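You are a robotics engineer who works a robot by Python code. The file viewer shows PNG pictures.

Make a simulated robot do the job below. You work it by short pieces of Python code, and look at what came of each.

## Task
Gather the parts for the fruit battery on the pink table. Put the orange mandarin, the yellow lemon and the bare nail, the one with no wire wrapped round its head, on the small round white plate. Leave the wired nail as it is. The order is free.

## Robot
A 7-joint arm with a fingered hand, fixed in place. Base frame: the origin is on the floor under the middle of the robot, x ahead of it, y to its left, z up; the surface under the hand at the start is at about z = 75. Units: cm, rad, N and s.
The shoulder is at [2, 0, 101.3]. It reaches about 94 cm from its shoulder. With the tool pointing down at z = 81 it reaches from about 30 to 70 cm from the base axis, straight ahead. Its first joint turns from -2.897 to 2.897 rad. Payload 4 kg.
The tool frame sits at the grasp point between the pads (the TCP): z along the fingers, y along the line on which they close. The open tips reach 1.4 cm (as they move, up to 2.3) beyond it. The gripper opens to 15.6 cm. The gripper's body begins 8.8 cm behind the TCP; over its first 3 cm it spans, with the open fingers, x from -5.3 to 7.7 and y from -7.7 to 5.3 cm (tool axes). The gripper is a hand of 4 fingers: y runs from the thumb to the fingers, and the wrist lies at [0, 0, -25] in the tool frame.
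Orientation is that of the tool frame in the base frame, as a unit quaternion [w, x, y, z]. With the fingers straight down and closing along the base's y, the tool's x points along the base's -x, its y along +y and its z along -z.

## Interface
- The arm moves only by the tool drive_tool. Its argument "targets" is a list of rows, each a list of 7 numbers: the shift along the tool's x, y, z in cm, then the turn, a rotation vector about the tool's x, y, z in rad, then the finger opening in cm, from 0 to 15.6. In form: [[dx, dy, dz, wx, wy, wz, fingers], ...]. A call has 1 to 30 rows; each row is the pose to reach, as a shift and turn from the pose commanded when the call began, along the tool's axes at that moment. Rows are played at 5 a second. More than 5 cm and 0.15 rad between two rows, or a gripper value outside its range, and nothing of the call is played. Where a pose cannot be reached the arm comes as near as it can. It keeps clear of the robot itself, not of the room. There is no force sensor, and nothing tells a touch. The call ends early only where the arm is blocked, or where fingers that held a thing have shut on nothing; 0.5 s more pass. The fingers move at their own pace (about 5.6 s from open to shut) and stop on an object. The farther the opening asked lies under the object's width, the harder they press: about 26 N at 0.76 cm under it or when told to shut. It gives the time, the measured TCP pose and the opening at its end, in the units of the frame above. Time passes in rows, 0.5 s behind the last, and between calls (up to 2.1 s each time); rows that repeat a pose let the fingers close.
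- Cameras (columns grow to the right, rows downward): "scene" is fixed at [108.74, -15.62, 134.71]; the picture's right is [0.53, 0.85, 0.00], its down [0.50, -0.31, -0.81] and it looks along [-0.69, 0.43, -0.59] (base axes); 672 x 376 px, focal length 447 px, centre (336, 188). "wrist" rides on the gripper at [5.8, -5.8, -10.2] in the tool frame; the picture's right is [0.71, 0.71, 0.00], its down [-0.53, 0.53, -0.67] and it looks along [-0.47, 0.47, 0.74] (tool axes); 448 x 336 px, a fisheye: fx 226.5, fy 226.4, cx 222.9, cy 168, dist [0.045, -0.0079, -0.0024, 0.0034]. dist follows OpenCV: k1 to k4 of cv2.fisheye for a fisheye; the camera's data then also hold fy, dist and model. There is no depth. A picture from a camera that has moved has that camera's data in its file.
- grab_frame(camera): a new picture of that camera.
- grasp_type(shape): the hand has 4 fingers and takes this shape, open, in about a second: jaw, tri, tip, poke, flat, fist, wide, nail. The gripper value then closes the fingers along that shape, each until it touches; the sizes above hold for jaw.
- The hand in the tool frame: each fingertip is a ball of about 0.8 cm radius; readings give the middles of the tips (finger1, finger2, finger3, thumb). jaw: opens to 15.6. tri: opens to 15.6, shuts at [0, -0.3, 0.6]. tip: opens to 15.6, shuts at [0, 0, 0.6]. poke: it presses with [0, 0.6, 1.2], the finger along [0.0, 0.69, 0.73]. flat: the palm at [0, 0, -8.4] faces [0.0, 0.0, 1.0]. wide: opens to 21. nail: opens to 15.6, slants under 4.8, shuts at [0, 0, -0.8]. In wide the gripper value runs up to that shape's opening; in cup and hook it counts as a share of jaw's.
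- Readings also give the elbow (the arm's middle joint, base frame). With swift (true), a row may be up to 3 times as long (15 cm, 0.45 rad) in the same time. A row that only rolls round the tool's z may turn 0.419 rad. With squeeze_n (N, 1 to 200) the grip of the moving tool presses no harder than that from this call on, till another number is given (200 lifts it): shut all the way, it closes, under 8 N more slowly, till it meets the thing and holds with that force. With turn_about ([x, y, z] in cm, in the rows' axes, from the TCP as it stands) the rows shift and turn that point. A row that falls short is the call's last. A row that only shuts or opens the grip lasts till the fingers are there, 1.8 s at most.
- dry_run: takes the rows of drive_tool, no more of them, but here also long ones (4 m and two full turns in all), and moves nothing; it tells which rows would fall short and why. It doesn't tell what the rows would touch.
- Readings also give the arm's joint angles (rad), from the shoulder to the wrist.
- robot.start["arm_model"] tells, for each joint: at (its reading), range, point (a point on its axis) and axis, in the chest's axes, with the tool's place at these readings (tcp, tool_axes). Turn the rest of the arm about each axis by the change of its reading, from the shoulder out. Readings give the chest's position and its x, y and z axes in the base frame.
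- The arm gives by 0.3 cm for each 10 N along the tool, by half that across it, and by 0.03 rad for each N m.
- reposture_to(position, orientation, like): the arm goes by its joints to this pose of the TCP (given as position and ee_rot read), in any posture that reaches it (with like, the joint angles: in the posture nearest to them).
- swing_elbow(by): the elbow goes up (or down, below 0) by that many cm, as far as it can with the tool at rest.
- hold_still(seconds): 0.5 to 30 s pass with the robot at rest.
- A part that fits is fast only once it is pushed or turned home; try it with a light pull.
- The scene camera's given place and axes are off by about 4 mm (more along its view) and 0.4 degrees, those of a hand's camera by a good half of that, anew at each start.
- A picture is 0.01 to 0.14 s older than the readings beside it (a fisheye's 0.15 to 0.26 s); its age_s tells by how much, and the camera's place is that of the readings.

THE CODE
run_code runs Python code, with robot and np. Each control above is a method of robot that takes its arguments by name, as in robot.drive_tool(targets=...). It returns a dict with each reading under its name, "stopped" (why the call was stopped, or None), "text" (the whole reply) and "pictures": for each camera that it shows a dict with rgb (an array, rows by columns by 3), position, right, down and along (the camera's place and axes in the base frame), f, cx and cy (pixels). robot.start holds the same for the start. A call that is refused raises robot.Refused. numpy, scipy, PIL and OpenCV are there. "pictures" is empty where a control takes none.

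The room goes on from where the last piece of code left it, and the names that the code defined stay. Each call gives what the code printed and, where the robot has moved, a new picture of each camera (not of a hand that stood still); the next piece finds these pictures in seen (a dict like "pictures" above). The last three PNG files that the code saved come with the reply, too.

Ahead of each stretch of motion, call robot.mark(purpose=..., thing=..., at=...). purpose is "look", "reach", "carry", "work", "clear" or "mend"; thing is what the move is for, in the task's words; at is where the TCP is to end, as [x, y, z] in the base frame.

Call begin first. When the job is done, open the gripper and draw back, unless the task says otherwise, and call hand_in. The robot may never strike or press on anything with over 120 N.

Request:
begin()

```text
The code runs in /workdir/runs/start0.
clock: 0.0
position: [44.1, 18.39, 98.8]
ee_rot: [0.0, 0.0, 1.0, 0.0]
grip_width: 15.58
shape: jaw
fingertips: [[8.53, 0.07, 0.57], [-0.03, 8.64, 0.62], [-8.58, -0.02, 0.61], [-0.01, -8.52, 0.62]]
joint angles: [1.669, -0.901, 1.478, 1.7, -2.246, -1.562, 1.312]
elbow: [8.34, 24.85, 121.72]
chest position: [-0.12, -0.14, 101.33]
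chest axes: [[1.0, 0.0, 0.0], [0.0, 1.0, 0.0], [0.0, 0.0, 1.0]]
at 0 s; pictures: scene, wrist
```

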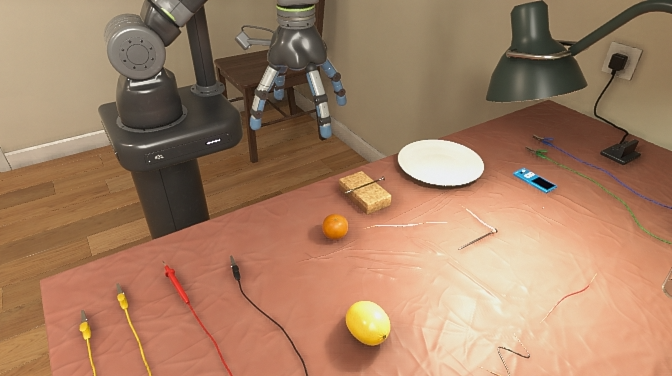

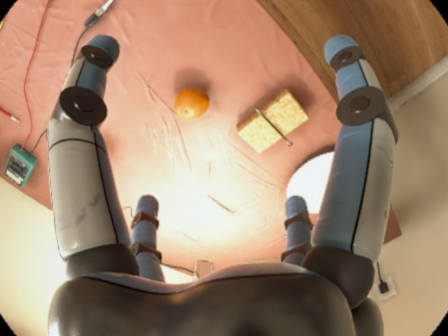

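```python
from PIL import Image
import cv2
S=robot.start
print(S.keys())
for k,v in S['pictures'].items():
    print(k,{a:(b if a!='rgb' else b.shape) for a,b in v.items()})
print(S['arm_model'])
def crop(p,x0,y0,x1,y1,s,name):
    im=Image.fromarray(p['rgb'].astype(np.uint8)).crop((x0,y0,x1,y1)).resize((int((x1-x0)*s),int((y1-y0)*s)),Image.BICUBIC); im.save(name)
sc=S['pictures']['scene']; wr=S['pictures']['wrist']
crop(sc,300,120,540,270,5,'a.png')
crop(sc,0,0,672,376,2,'b.png')
crop(wr,140,60,340,240,5,'c.png')
```

```text
dict_keys(['stopped', 'text', 'clock', 'position', 'ee_rot', 'grip_width', 'shape', 'fingertips', 'joint angles', 'elbow', 'chest position', 'chest axes', 'pictures', 'arm_model'])
scene {'position': array([108.74, -15.62, 134.71]), 'right': array([0.5319, 0.8468, 0.    ]), 'down': array([ 0.4955, -0.3112, -0.8109]), 'along': array([-0.6867,  0.4314, -0.5851]), 'f': 447.2, 'cx': 336.0, 'cy': 188.0, 'age_s': 0.075, 'rgb': (376, 672, 3)}
wrist {'position': array([ 38.43,  12.53, 109.06]), 'right': array([-0.7081,  0.7061, -0.0017]), 'down': array([0.5248, 0.5279, 0.6678]), 'along': array([ 0.4724,  0.4719, -0.7444]), 'f': 226.5, 'cx': 222.9, 'cy': 168.0, 'fy': 226.4, 'dist': array([ 0.045 , -0.0079, -0.0024,  0.0034]), 'model': 'fisheye', 'age_s': 0.184, 'rgb': (336, 448, 3)}
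{'at': [1.66906, -0.90024, 1.47812, 1.70013, -2.24659, -1.5619, 1.31301], 'range': [[-2.86234, 2.86234], [-1.46608, 2.05949], [-2.56563, 2.56563], [0.03491, 2.56563], [-2.86234, 2.86234], [-2.00713, 0.95993], [-3.00197, 3.00197]], 'point': [[2.0, 0.0, -16.47], [2.0, 0.0, 0.0], [2.75, 7.62, 6.07], [8.17, 24.82, 20.51], [20.21, 24.66, 22.74], [44.17, 18.37, 22.54], [44.17, 18.37, 15.54]], 'axis': [[0.0, 0.0, -1.0], [0.9952, -0.0981, 0.0], [0.0768, 0.7797, 0.6214], [0.1528, 0.6067, -0.7801], [0.9671, -0.2541, -0.0082], [-0.2541, -0.9672, -0.0001], [0.0006, 0.0, -1.0]], 'slides': [False, False, False, False, False, False, False], 'tcp': [44.18, 18.37, -2.5], 'tool_axes': [[-1.0, -0.0009, -0.0006], [-0.0009, 1.0, 0.0], [0.0006, 0.0, -1.0]]}
at 0 s; pictures: a.png, b.png, c.png
```

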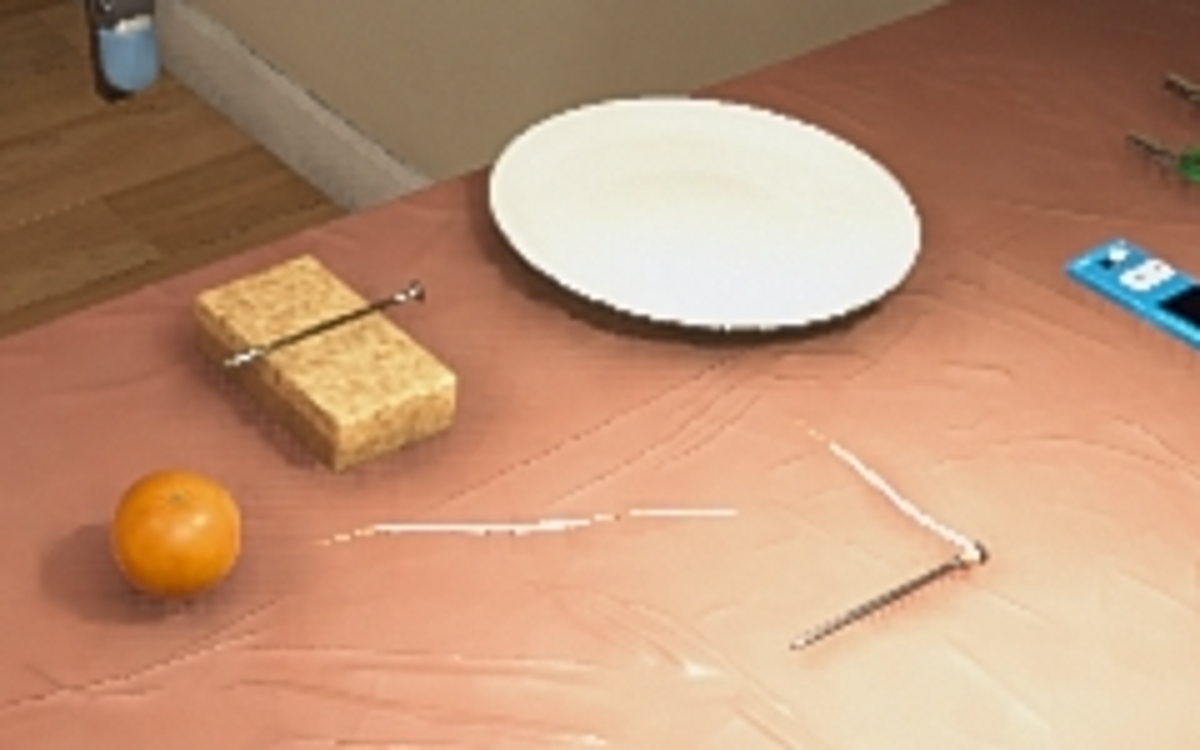

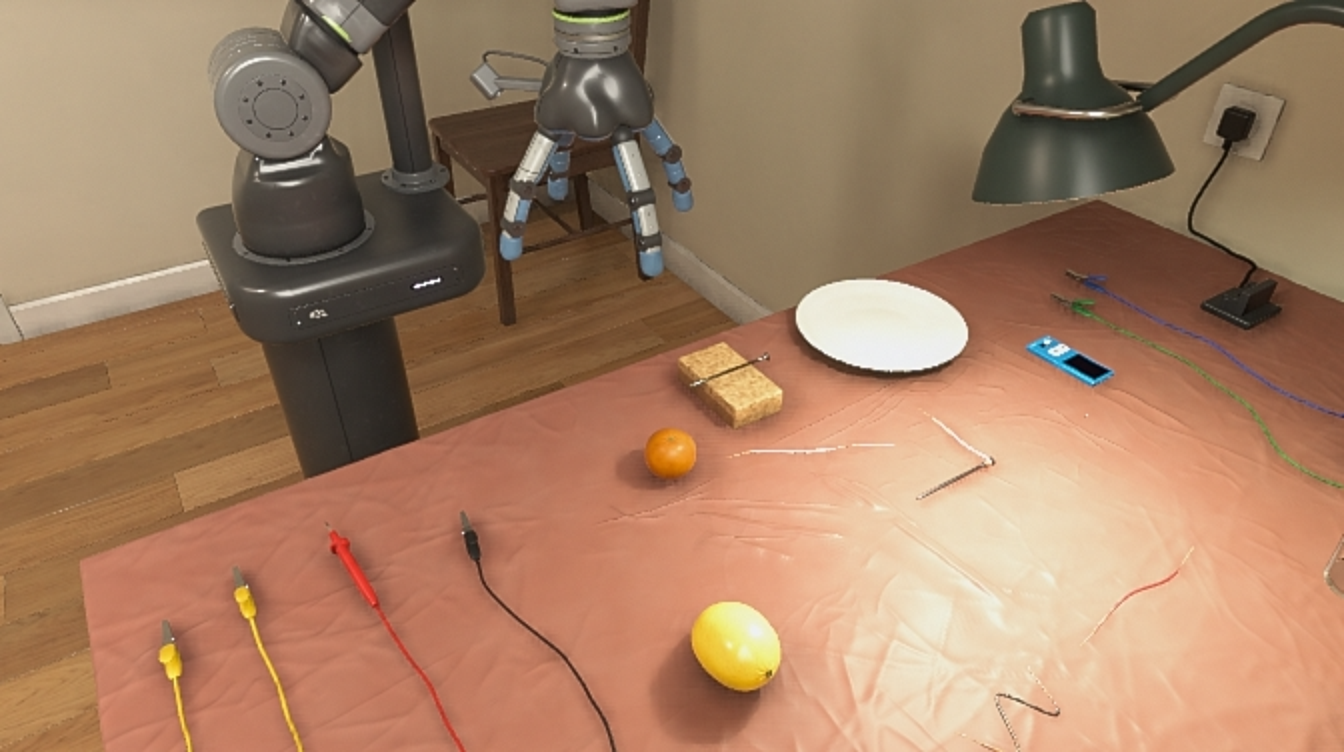

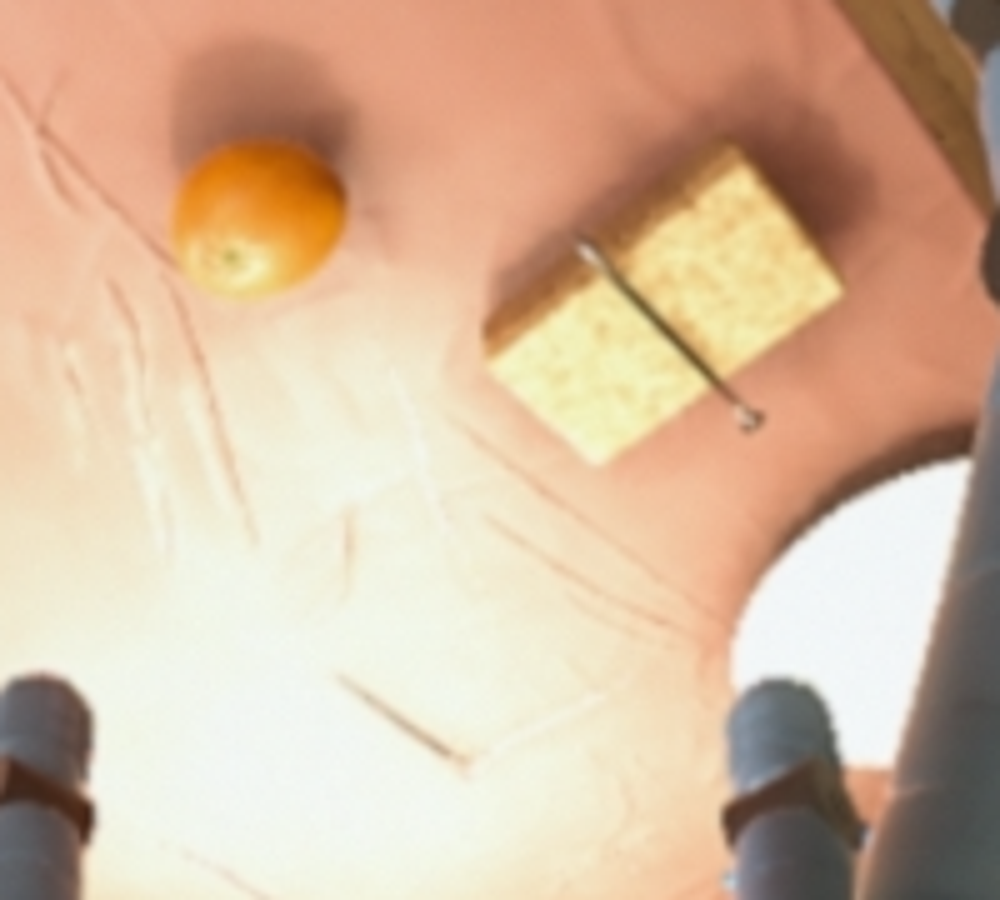

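```python
def ray(p,u,v):
    if p.get('model')=='fisheye':
        K=np.array([[p['f'],0,p['cx']],[0,p['fy'],p['cy']],[0,0,1.]])
        x,y=cv2.fisheye.undistortPoints(np.array([[[u,v]]],float),K,np.array(p['dist'],float))[0,0]
    else: x=(u-p['cx'])/p['f']; y=(v-p['cy'])/p['f']
    d=np.array(p['along'])+x*np.array(p['right'])+y*np.array(p['down'])
    return np.array(p['position'],float),d/np.linalg.norm(d)
def proj(p,P):
    q=np.array(P,float)-p['position']; c=np.array([q@p['right'],q@p['down'],q@p['along']])
    if p.get('model')=='fisheye':
        r=np.hypot(c[0],c[1]); th=np.arctan2(r,c[2]); k=p['dist']; td=th*(1+k[0]*th**2+k[1]*th**4+k[2]*th**6+k[3]*th**8)
        return np.array([p['cx']+p['f']*td*c[0]/r,p['cy']+p['fy']*td*c[1]/r])
    return np.array([p['cx']+p['f']*c[0]/c[2],p['cy']+p['f']*c[1]/c[2]])
def onz(p,u,v,z):
    o,d=ray(p,u,v); return o+d*(z-o[2])/d[2]
def tri(*obs):
    A=np.zeros((3,3));b=np.zeros(3);rs=[ray(*o) for o in obs]
    for o,d in rs:
        M=np.eye(3)-np.outer(d,d);A+=M;b+=M@o
    P=np.linalg.solve(A,b)
    return P.round(2),[round(float(np.linalg.norm(np.cross(P-o,d))),2) for o,d in rs]
A=lambda x,y:(sc,300+x/5-.5,120+y/5-.5)
C=lambda x,y:(wr,140+x/5-.5,60+y/5-.5)
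for n,a,c in [('mand',(176,533),(259,217)),('stem',(176,497),(231,257)),('head',(415,292),(750,419)),('tip',(224,365),(577,238)),('cor1',(457,376),(599,467)),('cor2',(337,424),(486,368)),('cor3',(308,256),(843,293)),('cor4',(195,299),(740,151)),('wtip',(792,648),(338,675)),('whead',(980,553),(466,766))]:
    print(n,tri(A(*a),C(*c)))
for z in (75,76,77):
    print(z,[onz(*A(*a),z).round(1) for a in [(489,190),(921,232),(660,97),(745,328)]])
print(onz(sc,368,323,78))
for t in S['fingertips']:
    P=np.array(S['position'])+np.array(t)*[-1,1,-1]; print(proj(sc,P).round(1),proj(wr,P).round(1))
crop(sc,320,280,420,370,8,'a.png')
crop(sc,235,60,365,150,8,'b.png')
```

```text
mand (array([52.37, 19.59, 77.63]), [0.08, 0.08])
stem (array([52.86, 19.29, 79.94]), [0.1, 0.1])
head (array([45.78, 35.76, 79.05]), [0.24, 0.24])
tip (array([45.64, 26.22, 79.04]), [0.14, 0.14])
cor1 (array([50.99, 34.12, 78.44]), [0.19, 0.19])
cor2 (array([50.95, 28.15, 78.49]), [0.0, 0.0])
cor3 (array([40.72, 33.7 , 78.95]), [0.09, 0.09])
cor4 (array([40.46, 27.8 , 78.61]), [0.13, 0.13])
wtip (array([68.21, 37.3 , 75.16]), [0.08, 0.08])
whead (array([68.71, 46.59, 75.57]), [0.51, 0.51])
75 [array([35.8, 48.5, 75. ]), array([50.1, 64. , 75. ]), array([33.2, 62.2, 75. ]), array([51.5, 50.9, 75. ])]
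76 [array([37. , 47.4, 76. ]), array([51.1, 62.6, 76. ]), array([34.5, 60.9, 76. ]), array([52.4, 49.8, 76. ])]
77 [array([38.2, 46.3, 77. ]), array([52. , 61.3, 77. ]), array([35.7, 59.6, 77. ]), array([53.4, 48.7, 77. ])]
[74.637291   11.58034476 78.        ]
[283.9  98.4] [347.1  56.3]
[345.3 104.7] [299.4 209.5]
[329.8 135.5] [149.3 208.8]
[261.5 127.8] [105.  54.]
at 0 s; pictures: a.png, b.png
```

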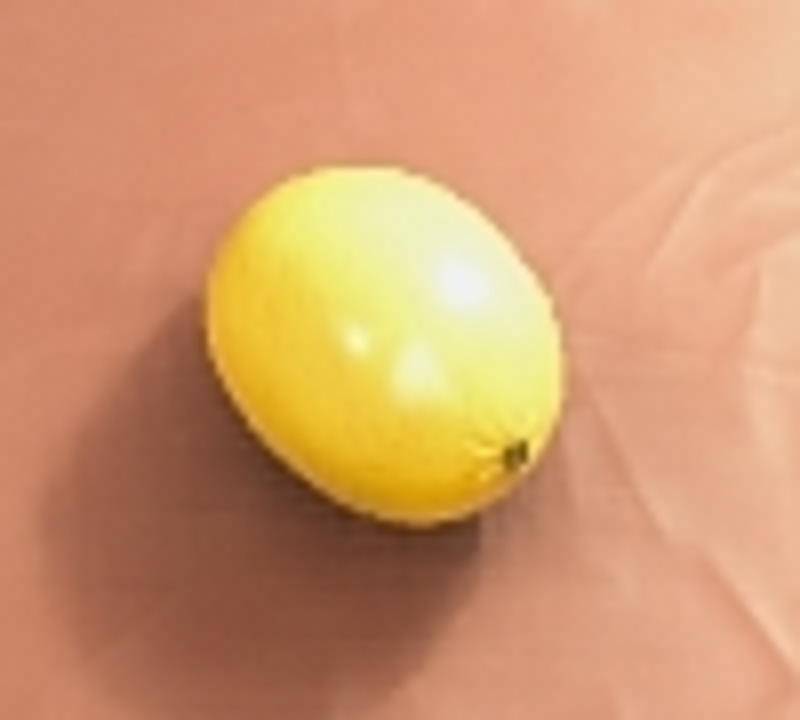

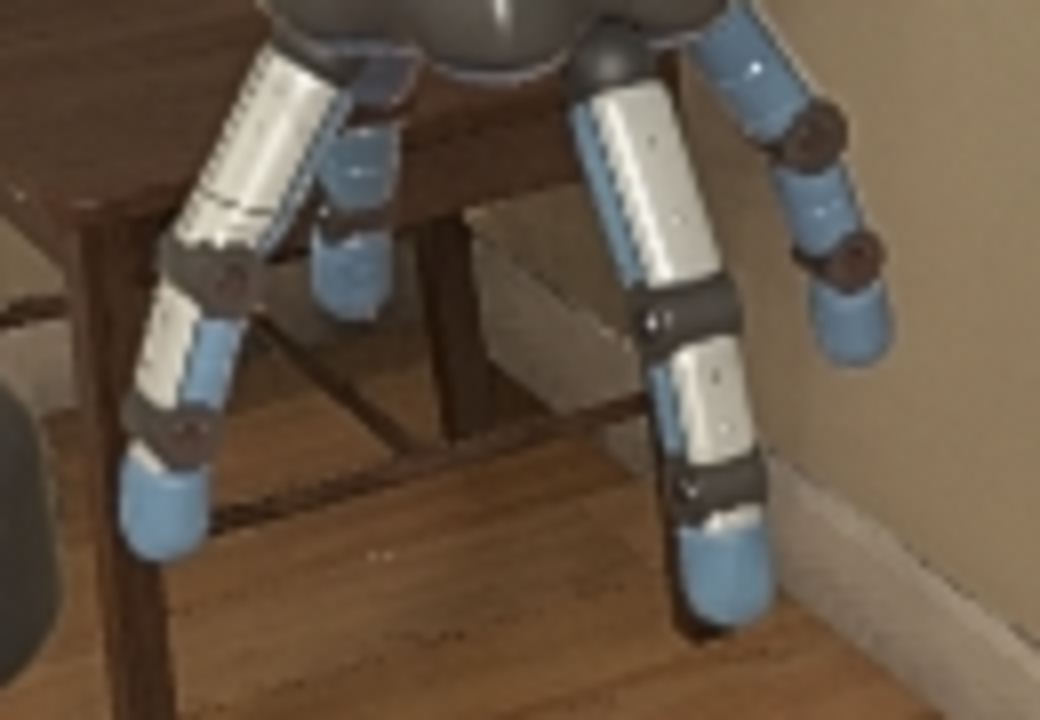

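```python
crop(wr,0,0,448,336,3,'a.png')
crop(sc,460,0,672,140,6,'b.png')
crop(sc,385,125,500,200,10,'c.png')
m=np.array([52.37,19.59,77.63]); s=onz(*C(262,120),75.2); print(s,(m-s)/(m-s)[2])
l=onz(sc,367.5,322.5,78.3); s2=onz(sc,320+262/8,280+520/8,75.2); print(l,s2,(l-s2)/(l-s2)[2])
for dep in (55,60,65,70,75,80):
    o,d=ray(sc,536,88); print(dep,(o+d*dep/(d@sc['along'])).round(1), 100/447*dep*(d@sc['along']))
```

```text
[50.84547632 18.0547361  75.2       ] [0.627376   0.63179584 1.        ]
[74.70243111 11.42529487 78.3       ] [75.02161337  8.5910225  75.2       ] [-0.10296202  0.91428141  1.        ]
55 [ 78.   32.8 112.5] 11.005356687716795
60 [ 75.2  37.2 110.5] 12.005843659327413
65 [ 72.4  41.6 108.5] 13.00633063093803
70 [ 69.6  46.  106.4] 14.006817602548649
75 [ 66.8  50.4 104.4] 15.007304574159267
80 [ 64.   54.8 102.4] 16.007791545769884
at 0 s; pictures: a.png, b.png, c.png
```

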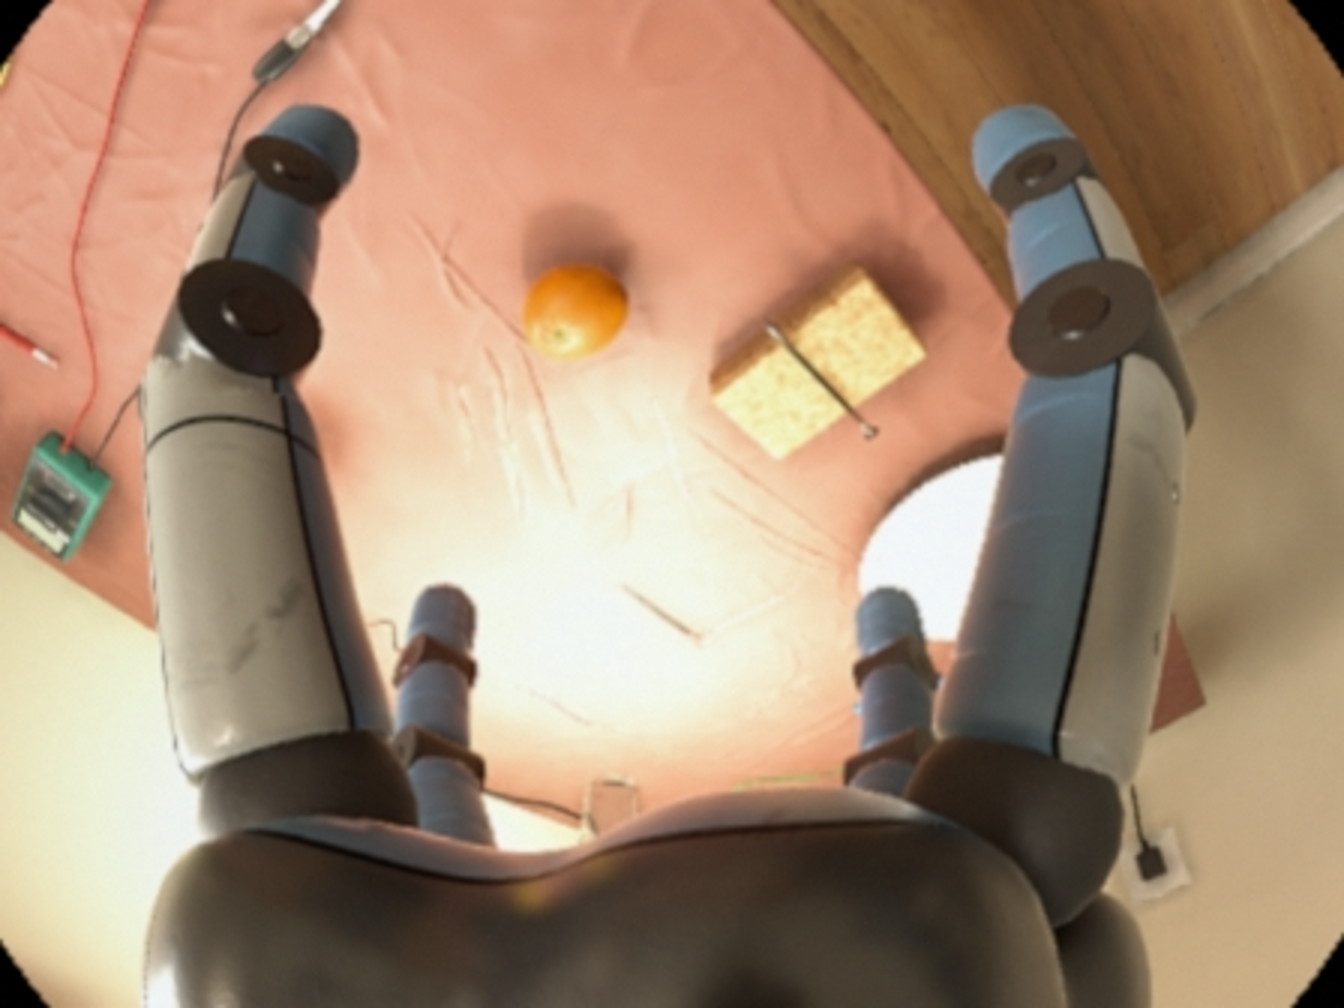

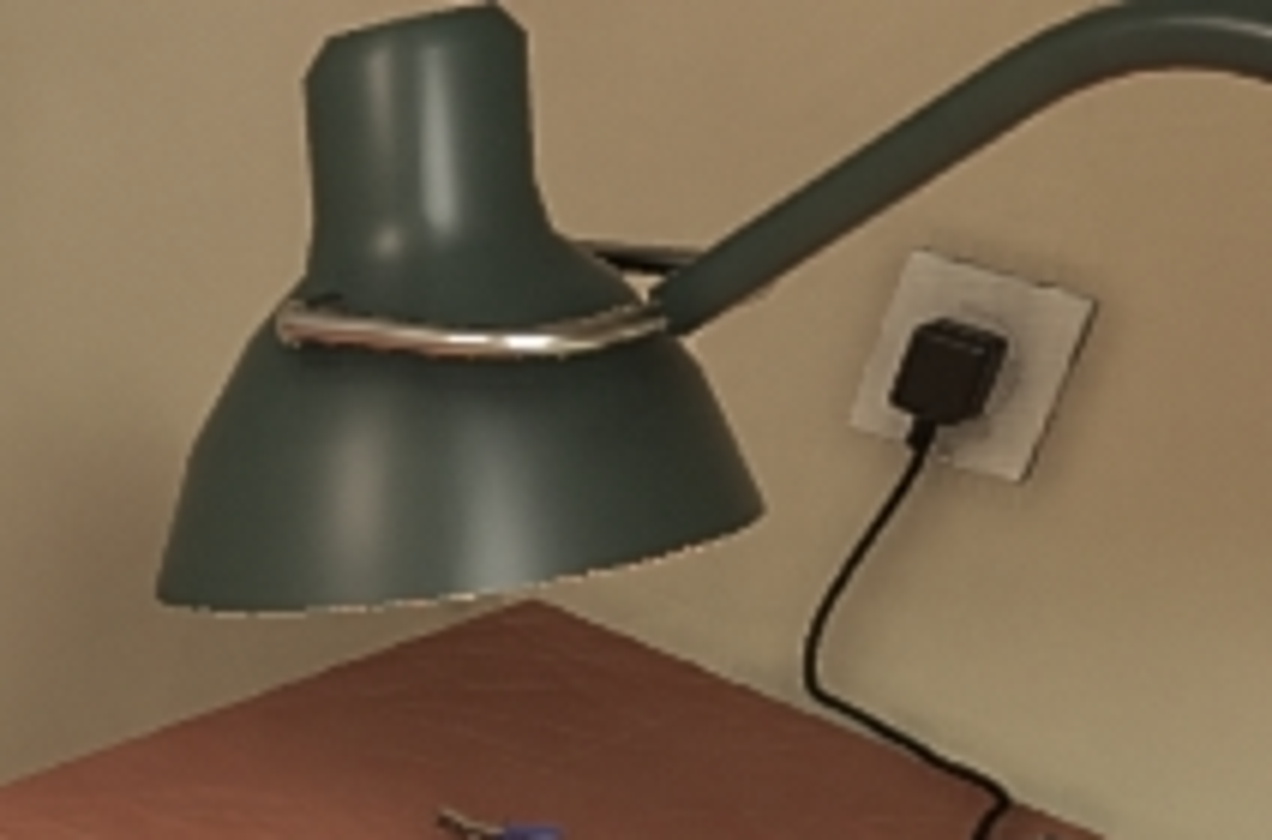

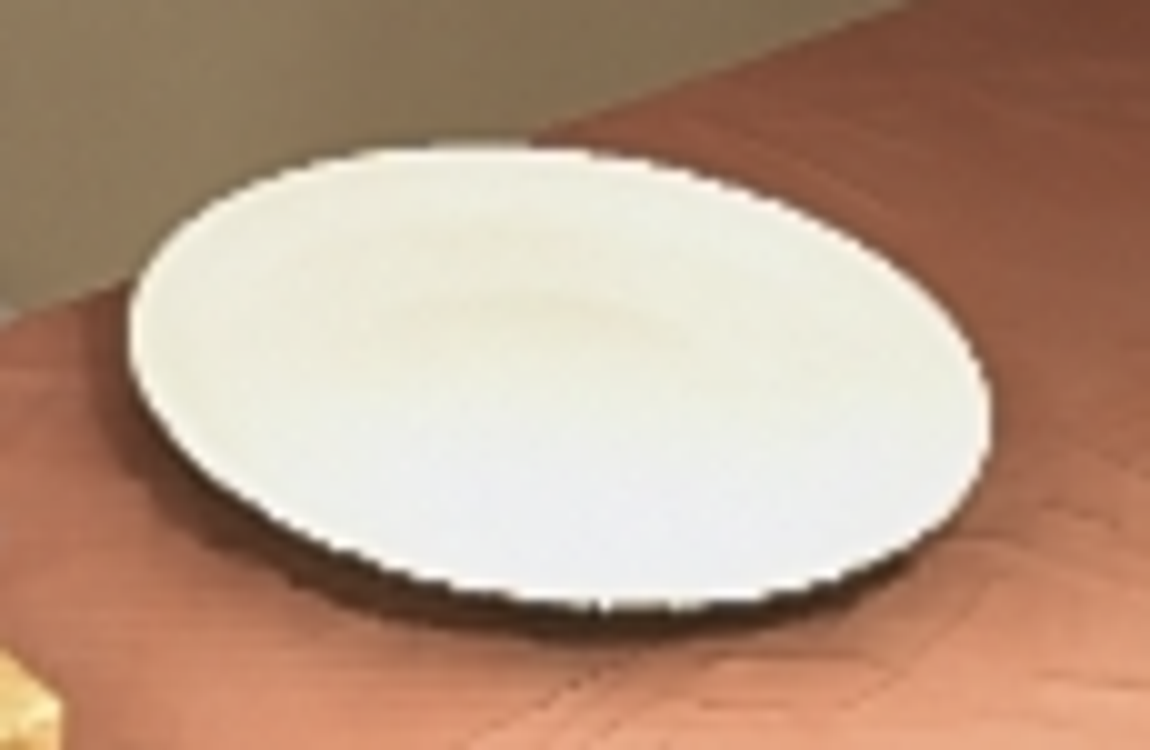

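```python
from scipy.optimize import least_squares
from scipy.spatial.transform import Rotation as Rot
def corr(p,d):
    q=dict(p); M=np.array([p['right'],p['down'],p['along']]).T
    q['position']=np.array(p['position'])+M@d[:3]
    M2=M@Rot.from_rotvec(d[3:]).as_matrix()
    q['right'],q['down'],q['along']=M2.T
    return q
isw=lambda p:p.get('model')=='fisheye'
F=lambda x,y:(sc,235+x/8-.5,60+y/8-.5)
W3=lambda x,y:(wr,x/3-.5,y/3-.5)
tips0=[np.array(S['position'])+np.array(t)*[-1,1,-1] for t in S['fingertips']]
known=[(tips0[0],F(350,283)),(tips0[1],F(852,327)),(tips0[2],F(727,580)),(tips0[3],F(164,517)),
 (tips0[0],W3(1022,152)),(tips0[1],W3(887,617)),(tips0[2],W3(443,615)),(tips0[3],W3(310,152))]
pts={n:[A(*a),C(*c)] for n,a,c in [('mand',(176,533),(259,217)),('stem',(176,497),(231,257)),('head',(415,292),(750,419)),('tip',(224,365),(577,238)),('cor1',(457,376),(599,467)),('cor2',(337,424),(486,368)),('cor3',(308,256),(843,293)),('cor4',(195,299),(745,160)),('wtip',(792,648),(338,675)),('whead',(980,553),(466,766))]}
L=lambda x,y:(sc,460+x/6-.5,y/6-.5)
pts['tcorner']=[L(533,597),W3(1206,706)]
pts['plug']=[L(948,372),W3(1150,860)]
pts['clipend']=[(sc,238.5,281),W3(262,82)]
def BA(verbose=True):
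    names=list(pts); x0=np.r_[np.zeros(12),np.concatenate([tri(*pts[n])[0] for n in names])]
    def res(x):
        r=[x[:3]/[.4,.4,.6],x[3:6]/.007,x[6:9]/.25,x[9:12]/.004]; cache={}
        def cam(p):
            if id(p) not in cache: cache[id(p)]=corr(p,x[6:12] if isw(p) else x[:6])
            return cache[id(p)]
        for P,(p,u,v) in known: r.append((proj(cam(p),P)-[u,v])/(1.2 if isw(p) else .8))
        for i,n in enumerate(names):
            for p,u,v in pts[n]: r.append((proj(cam(p),x[12+3*i:15+3*i])-[u,v])/.7)
        return np.concatenate(r)
    s=least_squares(res,x0,loss='soft_l1'); x=s.x
    global DS,DW,P3
    DS,DW=x[:6],x[6:12]; P3={n:x[12+3*i:15+3*i] for i,n in enumerate(names)}
    if verbose:
        print(DS.round(4),DW.round(4),'rms',np.sqrt(np.mean(s.fun**2)), np.abs(s.fun).max())
        for n in names: print(n,P3[n].round(2))
BA()
cc=lambda p:corr(p,DW if isw(p) else DS)
scc=cc(sc);wrc=cc(wr)
rimS=[(385+x/10-.5,125+y/10-.5) for x,y in [(128,320),(170,235),(300,168),(480,144),(660,165),(830,228),(950,320),(991,415),(940,520),(800,588),(640,606),(450,585),(290,522),(175,425)]]
rimW=[(x/3-.5,y/3-.5) for x,y in [(1000,455),(950,469),(900,500),(870,540),(860,578),(940,642)]]
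def rr(x):
    return [np.linalg.norm(onz(scc,u,v,x[2])[:2]-x[:2])-x[3] for u,v in rimS]+[np.linalg.norm(onz(wrc,u,v,x[2])[:2]-x[:2])-x[3] for u,v in rimW]
s=least_squares(rr,[45,54,77,10]); print('plate',s.x.round(2),s.fun.round(2))
```

```text
[ 0.1926  0.085   1.1541 -0.0051  0.0077  0.0047] [ 0.2395  0.3303 -0.1572 -0.0007  0.0013  0.0009] rms 0.5347913674276029 1.9234756572920906
mand [52.75 20.22 76.99]
stem [53.28 19.92 79.34]
head [45.97 36.88 78.08]
tip [45.87 27.2  78.1 ]
cor1 [51.32 35.06 77.65]
cor2 [51.29 28.99 77.74]
cor3 [40.72 34.97 77.79]
cor4 [40.49 29.04 77.51]
wtip [68.63 37.9  74.69]
whead [69.18 47.33 75.17]
tcorner [ 35.45 109.97  74.55]
plug [ 50.14 112.38  90.4 ]
clipend [54.28 -0.52 75.28]
plate [46.04 54.02 76.87 10.06] [-0.05  0.04  0.01  0.06  0.02 -0.08 -0.05 -0.01 -0.    0.03  0.02  0.05
 -0.13 -0.32  0.01  0.19  0.27  0.   -0.14  0.1 ]
at 0 s; pictures: none, as the robot has not moved
```

```python
R0=Rot.from_quat([0,1,0,0])
CP=np.array([44.16,18.38,98.8]); CR=R0; CG=15.6
def ori(yaw,tilt=0,az=0):
    # yaw about base z from the start pose; fingers lean outward toward azimuth az
    a=np.radians(az); ax=np.array([np.sin(a),-np.cos(a),0])
    return Rot.from_rotvec(ax*np.radians(tilt))*Rot.from_euler('z',yaw,degrees=True)*R0
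def mrot(r): q=r['ee_rot']; return Rot.from_quat([q[1],q[2],q[3],q[0]])
def rows(poses):
    return [[*map(float,CR.inv().apply(np.array(p)-CP)),*map(float,(CR.inv()*R).as_rotvec()),float(g)] for p,R,g in poses]
def bez(ctrl,R1,g1,n,start=None,rspan=(0,1),gspan=(0,1)):
    p0,Ra,g0=start or (CP,CR,CG)
    P=[np.array(p0,float)]+[np.array(c,float) for c in ctrl]; rv=(Ra.inv()*R1).as_rotvec(); out=[]
    e=lambda t:(lambda t:.35*t+.65*(3*t*t-2*t**3))(min(1,max(0,t)))
    for i in range(1,n+1):
        t=i/n; s=e(t); Q=P
        while len(Q)>1: Q=[(1-s)*a+s*b for a,b in zip(Q,Q[1:])]
        out.append((Q[0],Ra*Rot.from_rotvec(rv*e((t-rspan[0])/(rspan[1]-rspan[0]))),g0+(g1-g0)*min(1,max(0,(t-gspan[0])/(gspan[1]-gspan[0])))))
    return out
def go(poses,**k):
    global CP,CR,CG,last
    last=robot.drive_tool(targets=rows(poses),**k); print(last['text'])
    if last['stopped']: print('STOPPED',last['stopped']); CP=np.array(last['position']);CR=mrot(last);CG=poses[-1][2]
    else: CP,CR,CG=np.array(poses[-1][0],float),poses[-1][1],poses[-1][2]
    return last
def dry(poses): print(robot.dry_run(targets=rows(poses))['text'])
print(ori(90,10,0).as_matrix().round(2))
pre=[([45.9,32.2,85],ori(90),2),([45.9,32.2,77.8],ori(90),2),([45.9,32.2,85],ori(90),2)]
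for y,t in[(90,0),(140,0),(140,8),(90,8)]:
    print(y,t); dry(pre+[([46,54,83],ori(y,t,51),0),([46,54,75.5],ori(y,t,51),0)])
robot.mark(purpose='reach',thing='bare nail',at=[45.9,32.2,77.9])
r=robot.grasp_type(shape='nail'); print(r['text'])
g=sc['rgb'][130:195,390:492].astype(float); g=cv2.GaussianBlur(g,(0,0),.8)
Image.fromarray(np.clip((g-205)*7,0,255).astype(np.uint8)).resize((1020,650),Image.BICUBIC).save('a.png')
```

```text
[[-0.   -0.98  0.17]
 [-1.    0.   -0.  ]
 [-0.   -0.17 -0.98]]
90 0
would fall short: row 4, 5 (row 4: the arm is stretched; short by 0.9 cm and 0.0 rad; no clear posture reaches the last pose from here; it does with the tool turned by [0.192, -0.192, 0.0] rad about the base axes)
fingertips at the last pose, as now bent (base frame): [[46.0, 45.4, 74.9], [37.4, 54.0, 74.9], [46.0, 62.6, 74.9], [54.6, 54.0, 74.9]]
140 0
would fall short: row 4, 5 (row 4: the arm is stretched; short by 0.8 cm and 0.035 rad; no clear posture reaches the last pose from here; it does with the tool turned by [0.192, -0.175, 0.0] rad about the base axes)
fingertips at the last pose, as now bent (base frame): [[52.6, 48.5, 74.9], [40.5, 47.4, 74.9], [39.4, 59.5, 74.9], [51.5, 60.6, 74.9]]
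140 8
every row is in reach
fingertips at the last pose, as now bent (base frame): [[52.7, 48.5, 74.9], [40.6, 47.5, 73.7], [39.5, 59.6, 75.0], [51.5, 60.6, 76.1]]
90 8
every row is in reach
fingertips at the last pose, as now bent (base frame): [[46.1, 45.5, 74.0], [37.5, 54.1, 74.2], [46.0, 62.6, 75.9], [54.6, 54.0, 75.7]]
clock: 0.9
position: [44.1, 18.39, 98.8]
ee_rot: [0.0, 0.0, 1.0, 0.0]
grip_width: 15.59
shape: nail
fingertips: [[11.16, -0.04, -0.99], [-0.03, 8.64, 0.62], [-11.28, -0.04, -0.84], [-0.01, -8.52, 0.62]]
joint angles: [1.669, -0.901, 1.478, 1.7, -2.246, -1.562, 1.312]
elbow: [8.34, 24.85, 121.72]
chest position: [-0.12, -0.14, 101.33]
chest axes: [[1.0, 0.0, 0.0], [0.0, 1.0, 0.0], [0.0, 0.0, 1.0]]
at 1 s; pictures: scene, wrist, a.png
```

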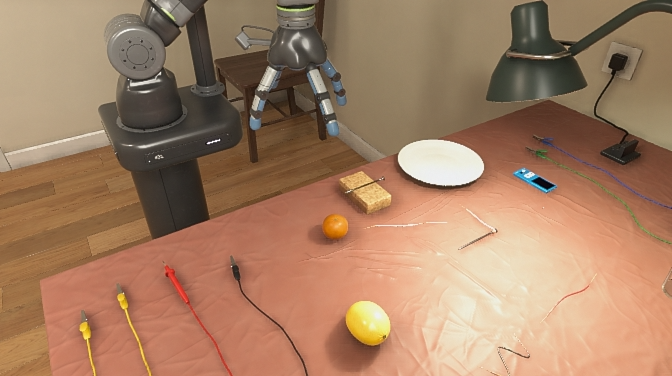

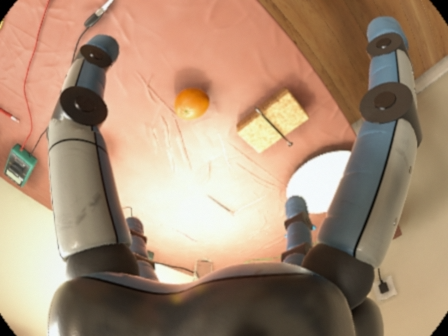

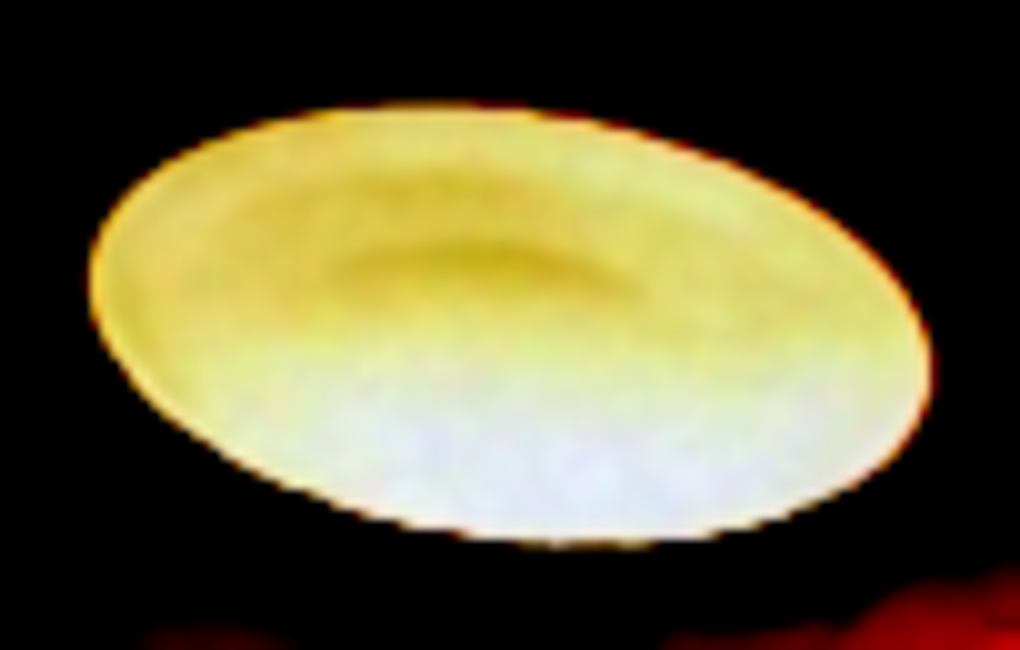

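```python
wr1=seen['wrist']
r=go(bez([[45.9,32.2,94],[45.9,32.2,82.5]],ori(90),2.2,24,rspan=(0,.85)))
```

```text
clock: 6.4
position: [45.84, 32.21, 82.42]
ee_rot: [-0.002, -0.707, 0.708, 0.001]
grip_width: 2.15
shape: nail
fingertips: [[11.05, -0.06, -0.65], [0.0, 1.29, -1.03], [-11.08, -0.07, -0.63], [-0.05, -1.84, -1.0]]
joint angles: [1.782, -0.995, 2.011, 1.538, -2.204, -1.229, 0.072]
elbow: [11.26, 26.98, 117.58]
joints allow a turn about the tool's z of: [2.967, -3.316]
chest position: [-0.12, -0.14, 101.33]
chest axes: [[1.0, 0.0, 0.0], [0.0, 1.0, 0.0], [0.0, 0.0, 1.0]]
at 6 s; pictures: scene, wrist
```

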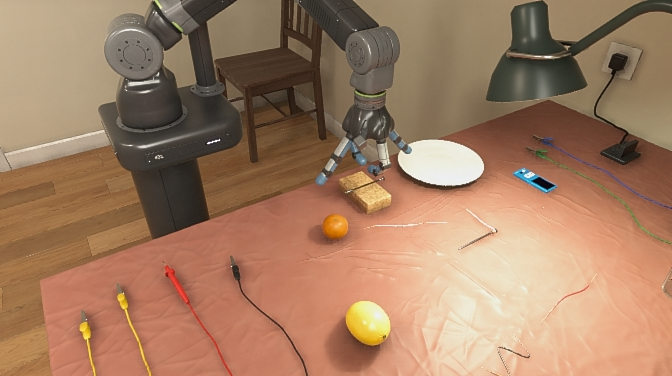

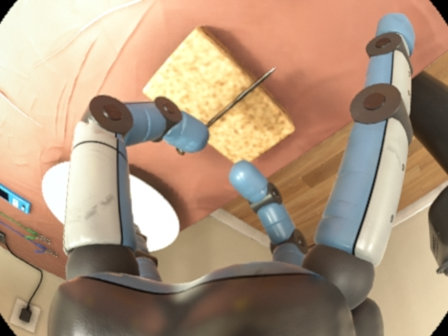

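```python
r2=robot.grab_frame(camera='wrist'); w2=r2['pictures']['wrist']; s2=seen['scene']; print(r2['text'])
crop(w2,130,15,310,205,6,'a.png'); crop(w2,0,130,230,336,5,'b.png'); crop(s2,300,110,430,220,8,'c.png')
for n in P3: print(n,((proj(cc(w2),P3[n])+.5-[130,15])*6).round(0))
```

```text
taken
mand [ 897. -536.]
stem [ 939. -663.]
head [303. 810.]
tip [855. 334.]
cor1 [ 69. 470.]
cor2 [391.  97.]
cor3 [657. 920.]
cor4 [982. 689.]
wtip [-774.  -69.]
whead [-909.  379.]
tcorner [-291. 1636.]
plug [-628. 1801.]
clipend [ 1886. -1230.]
at 6 s; pictures: a.png, b.png, c.png
```

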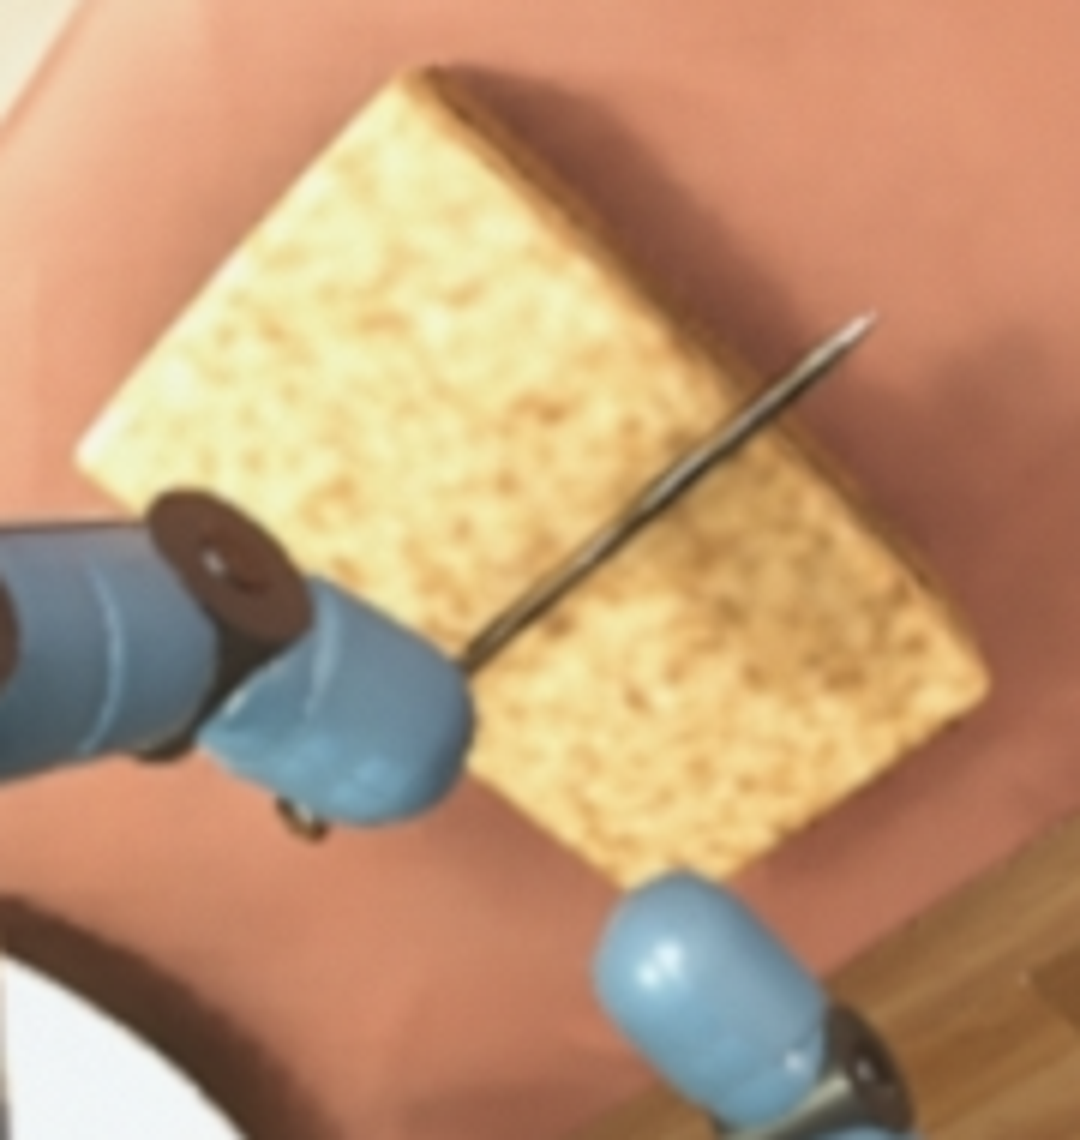

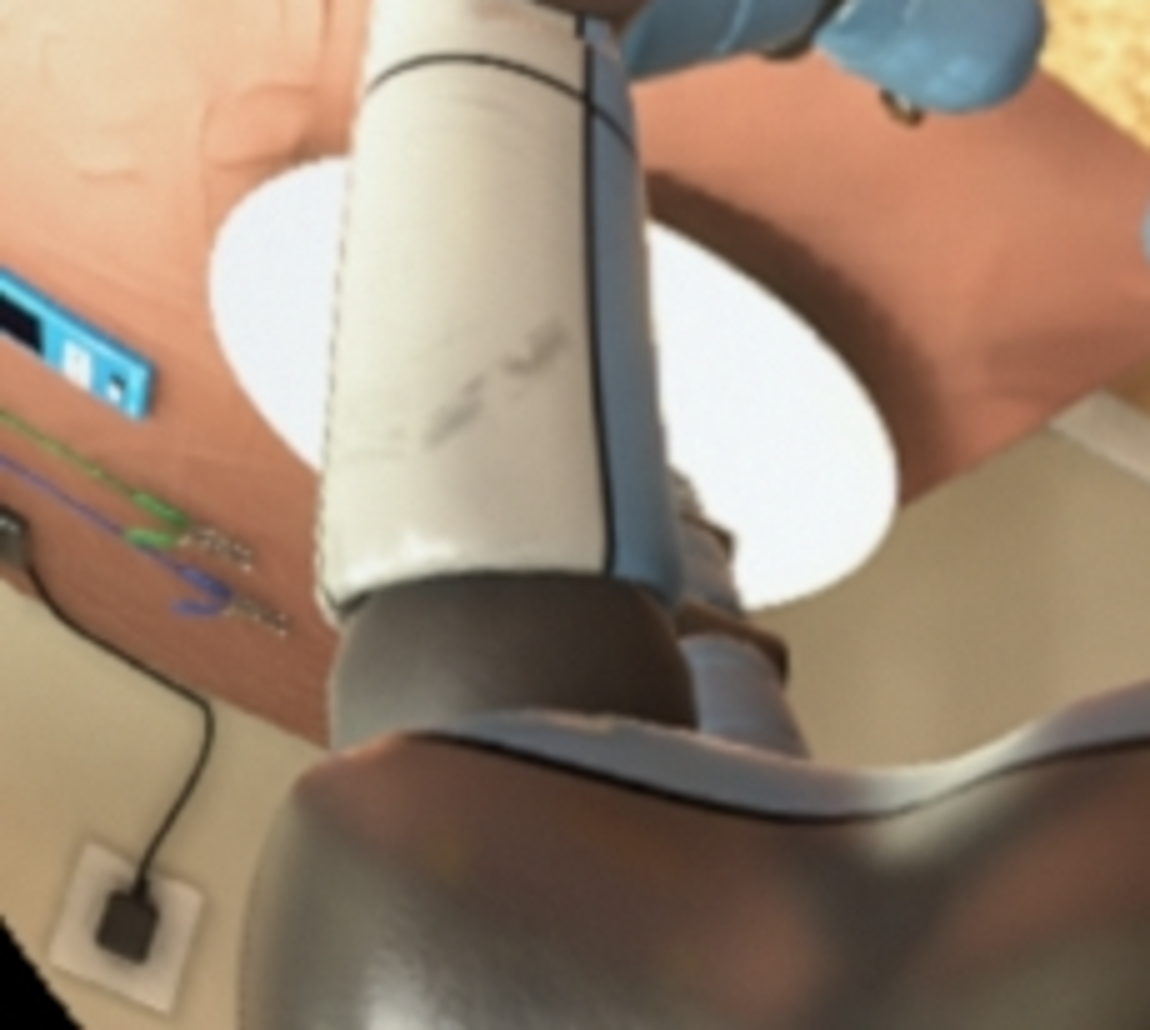

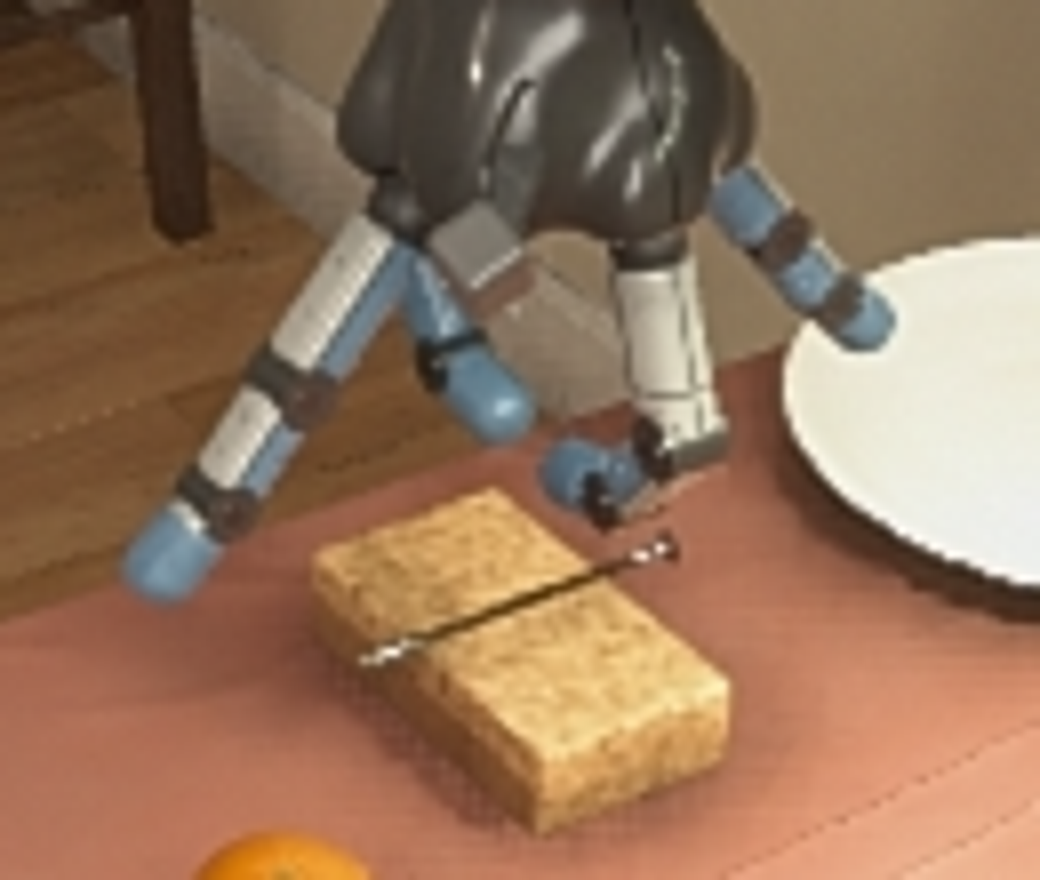

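```python
D=lambda x,y:(w2,130+x/6-.5,15+y/6-.5)
E=lambda x,y:(s2,300+x/8-.5,110+y/8-.5)
G=lambda x,y:(w2,x/5-.5,130+y/5-.5)
def tipsw(r): return [np.array(r['position'])+mrot(r).apply(t) for t in r['fingertips']]
T=tipsw(last)
known+= [(T[0],E(165,562)),(T[1],E(499,408)),(T[2],E(863,320)),(T[3],E(575,474)),(T[1],D(668,962)),(T[3],D(388,730))]
pts['tip'].append(D(876,314)); pts['head'].append(D(308,812)); pts['cor1'].append(D(72,462)); pts['cor2'].append(D(403,72)); pts['cor4'].append(D(990,692)); pts['plug'].append(G(128,925))
pts['tip'][0]=E(358,663); pts['head'][0]=E(668,547); pts['cor1'][0]=E(731,680); pts['cor2'][0]=E(541,760); pts['cor3'][0]=E(494,486); pts['cor4'][0]=E(311,556)
BA()
rimW2=[G(*a)[1:] for a in [(340,157),(260,187),(210,280),(240,385),(310,463),(660,225),(770,295),(860,385),(897,480),(860,565),(760,608)]]
def rr(x): return [np.linalg.norm(onz(cc(p),u,v,x[2])[:2]-x[:2])-x[3] for p,l in [(sc,rimS),(wr,rimW),(w2,rimW2)] for u,v in l]
s=least_squares(rr,[45,54,77,10]); print('plate',s.x.round(2),s.fun.round(2))
for z in (77.8,78,78.2): print([onz(cc(w2),*D(*a)[1:],z).round(2) for a in [(876,314),(700,462),(600,548),(470,660)]])
print([onz(cc(s2),*E(539,835)[1:],z).round(2) for z in (74.6,74.8,75,75.2)])
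print([((proj(cc(w2),t)+.5-[130,15])*6).round(0) for t in T])
```

```text
[ 0.2615  0.0623  1.3252 -0.0054  0.0063  0.0061] [ 2.156e-01  3.444e-01 -1.139e-01 -0.000e+00 -1.000e-04  1.200e-03] rms 0.9262579333588611 5.615487678770729
mand [52.76 20.15 77.06]
stem [53.29 19.85 79.4 ]
head [45.97 36.83 78.14]
tip [45.99 26.93 78.3 ]
cor1 [51.36 34.92 77.75]
cor2 [51.4  28.75 77.84]
cor3 [40.78 34.82 77.94]
cor4 [40.51 28.99 77.64]
wtip [68.61 37.75 74.75]
whead [69.15 47.13 75.21]
tcorner [ 35.64 109.34  74.61]
plug [ 50.21 111.88  90.32]
clipend [54.27 -0.54 75.35]
plate [46.02 53.89 76.83 10.  ] [-0.    0.1   0.06  0.09  0.04 -0.08 -0.05  0.    0.02  0.06  0.04  0.07
 -0.12 -0.3  -0.06  0.14  0.27  0.05 -0.05  0.25 -0.05 -0.07 -0.1   0.02
 -0.18  0.   -0.03 -0.02 -0.04 -0.03 -0.03]
[array([45.81, 26.93, 77.8 ]), array([45.81, 29.66, 77.8 ]), array([45.82, 31.31, 77.8 ]), array([45.86, 33.63, 77.8 ])]
[array([45.88, 26.93, 78.  ]), array([45.89, 29.62, 78.  ]), array([45.89, 31.25, 78.  ]), array([45.93, 33.53, 78.  ])]
[array([45.96, 26.92, 78.2 ]), array([45.96, 29.57, 78.2 ]), array([45.97, 31.18, 78.2 ]), array([46.01, 33.44, 78.2 ])]
[array([50.72, 29.38, 74.6 ]), array([50.92, 29.23, 74.8 ]), array([51.11, 29.08, 75.  ]), array([51.3 , 28.94, 75.2 ])]
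[array([1546.,   87.]), array([640., 955.]), array([  -0., 1282.]), array([391., 770.])]
at 6 s; pictures: none, as the robot has not moved
```

```python
Rm=mrot(last); Pm=np.array(last['position'])
for a,b in [(D(668,962),E(499,408)),(D(388,730),E(575,474)),(D(385,738),E(575,474))]:
    o,d=ray(cc(w2),*a[1:]); o=Rm.inv().apply(o-Pm); d=Rm.inv().apply(d)
    print((o-d*o[0]/d[0]).round(2), Rm.inv().apply(tri((cc(w2),*a[1:]),(cc(s2),*b[1:]))[0]-Pm).round(2))
crop(w2,140,90,290,220,8,'a.png')
```

```text
[ 0.    1.72 -0.81] [-0.09  1.68 -0.8 ]
[ 0.   -1.97 -0.55] [ 0.19 -2.13 -0.96]
[ 0.   -1.99 -0.7 ] [ 0.11 -2.07 -0.91]
at 6 s; pictures: a.png
```

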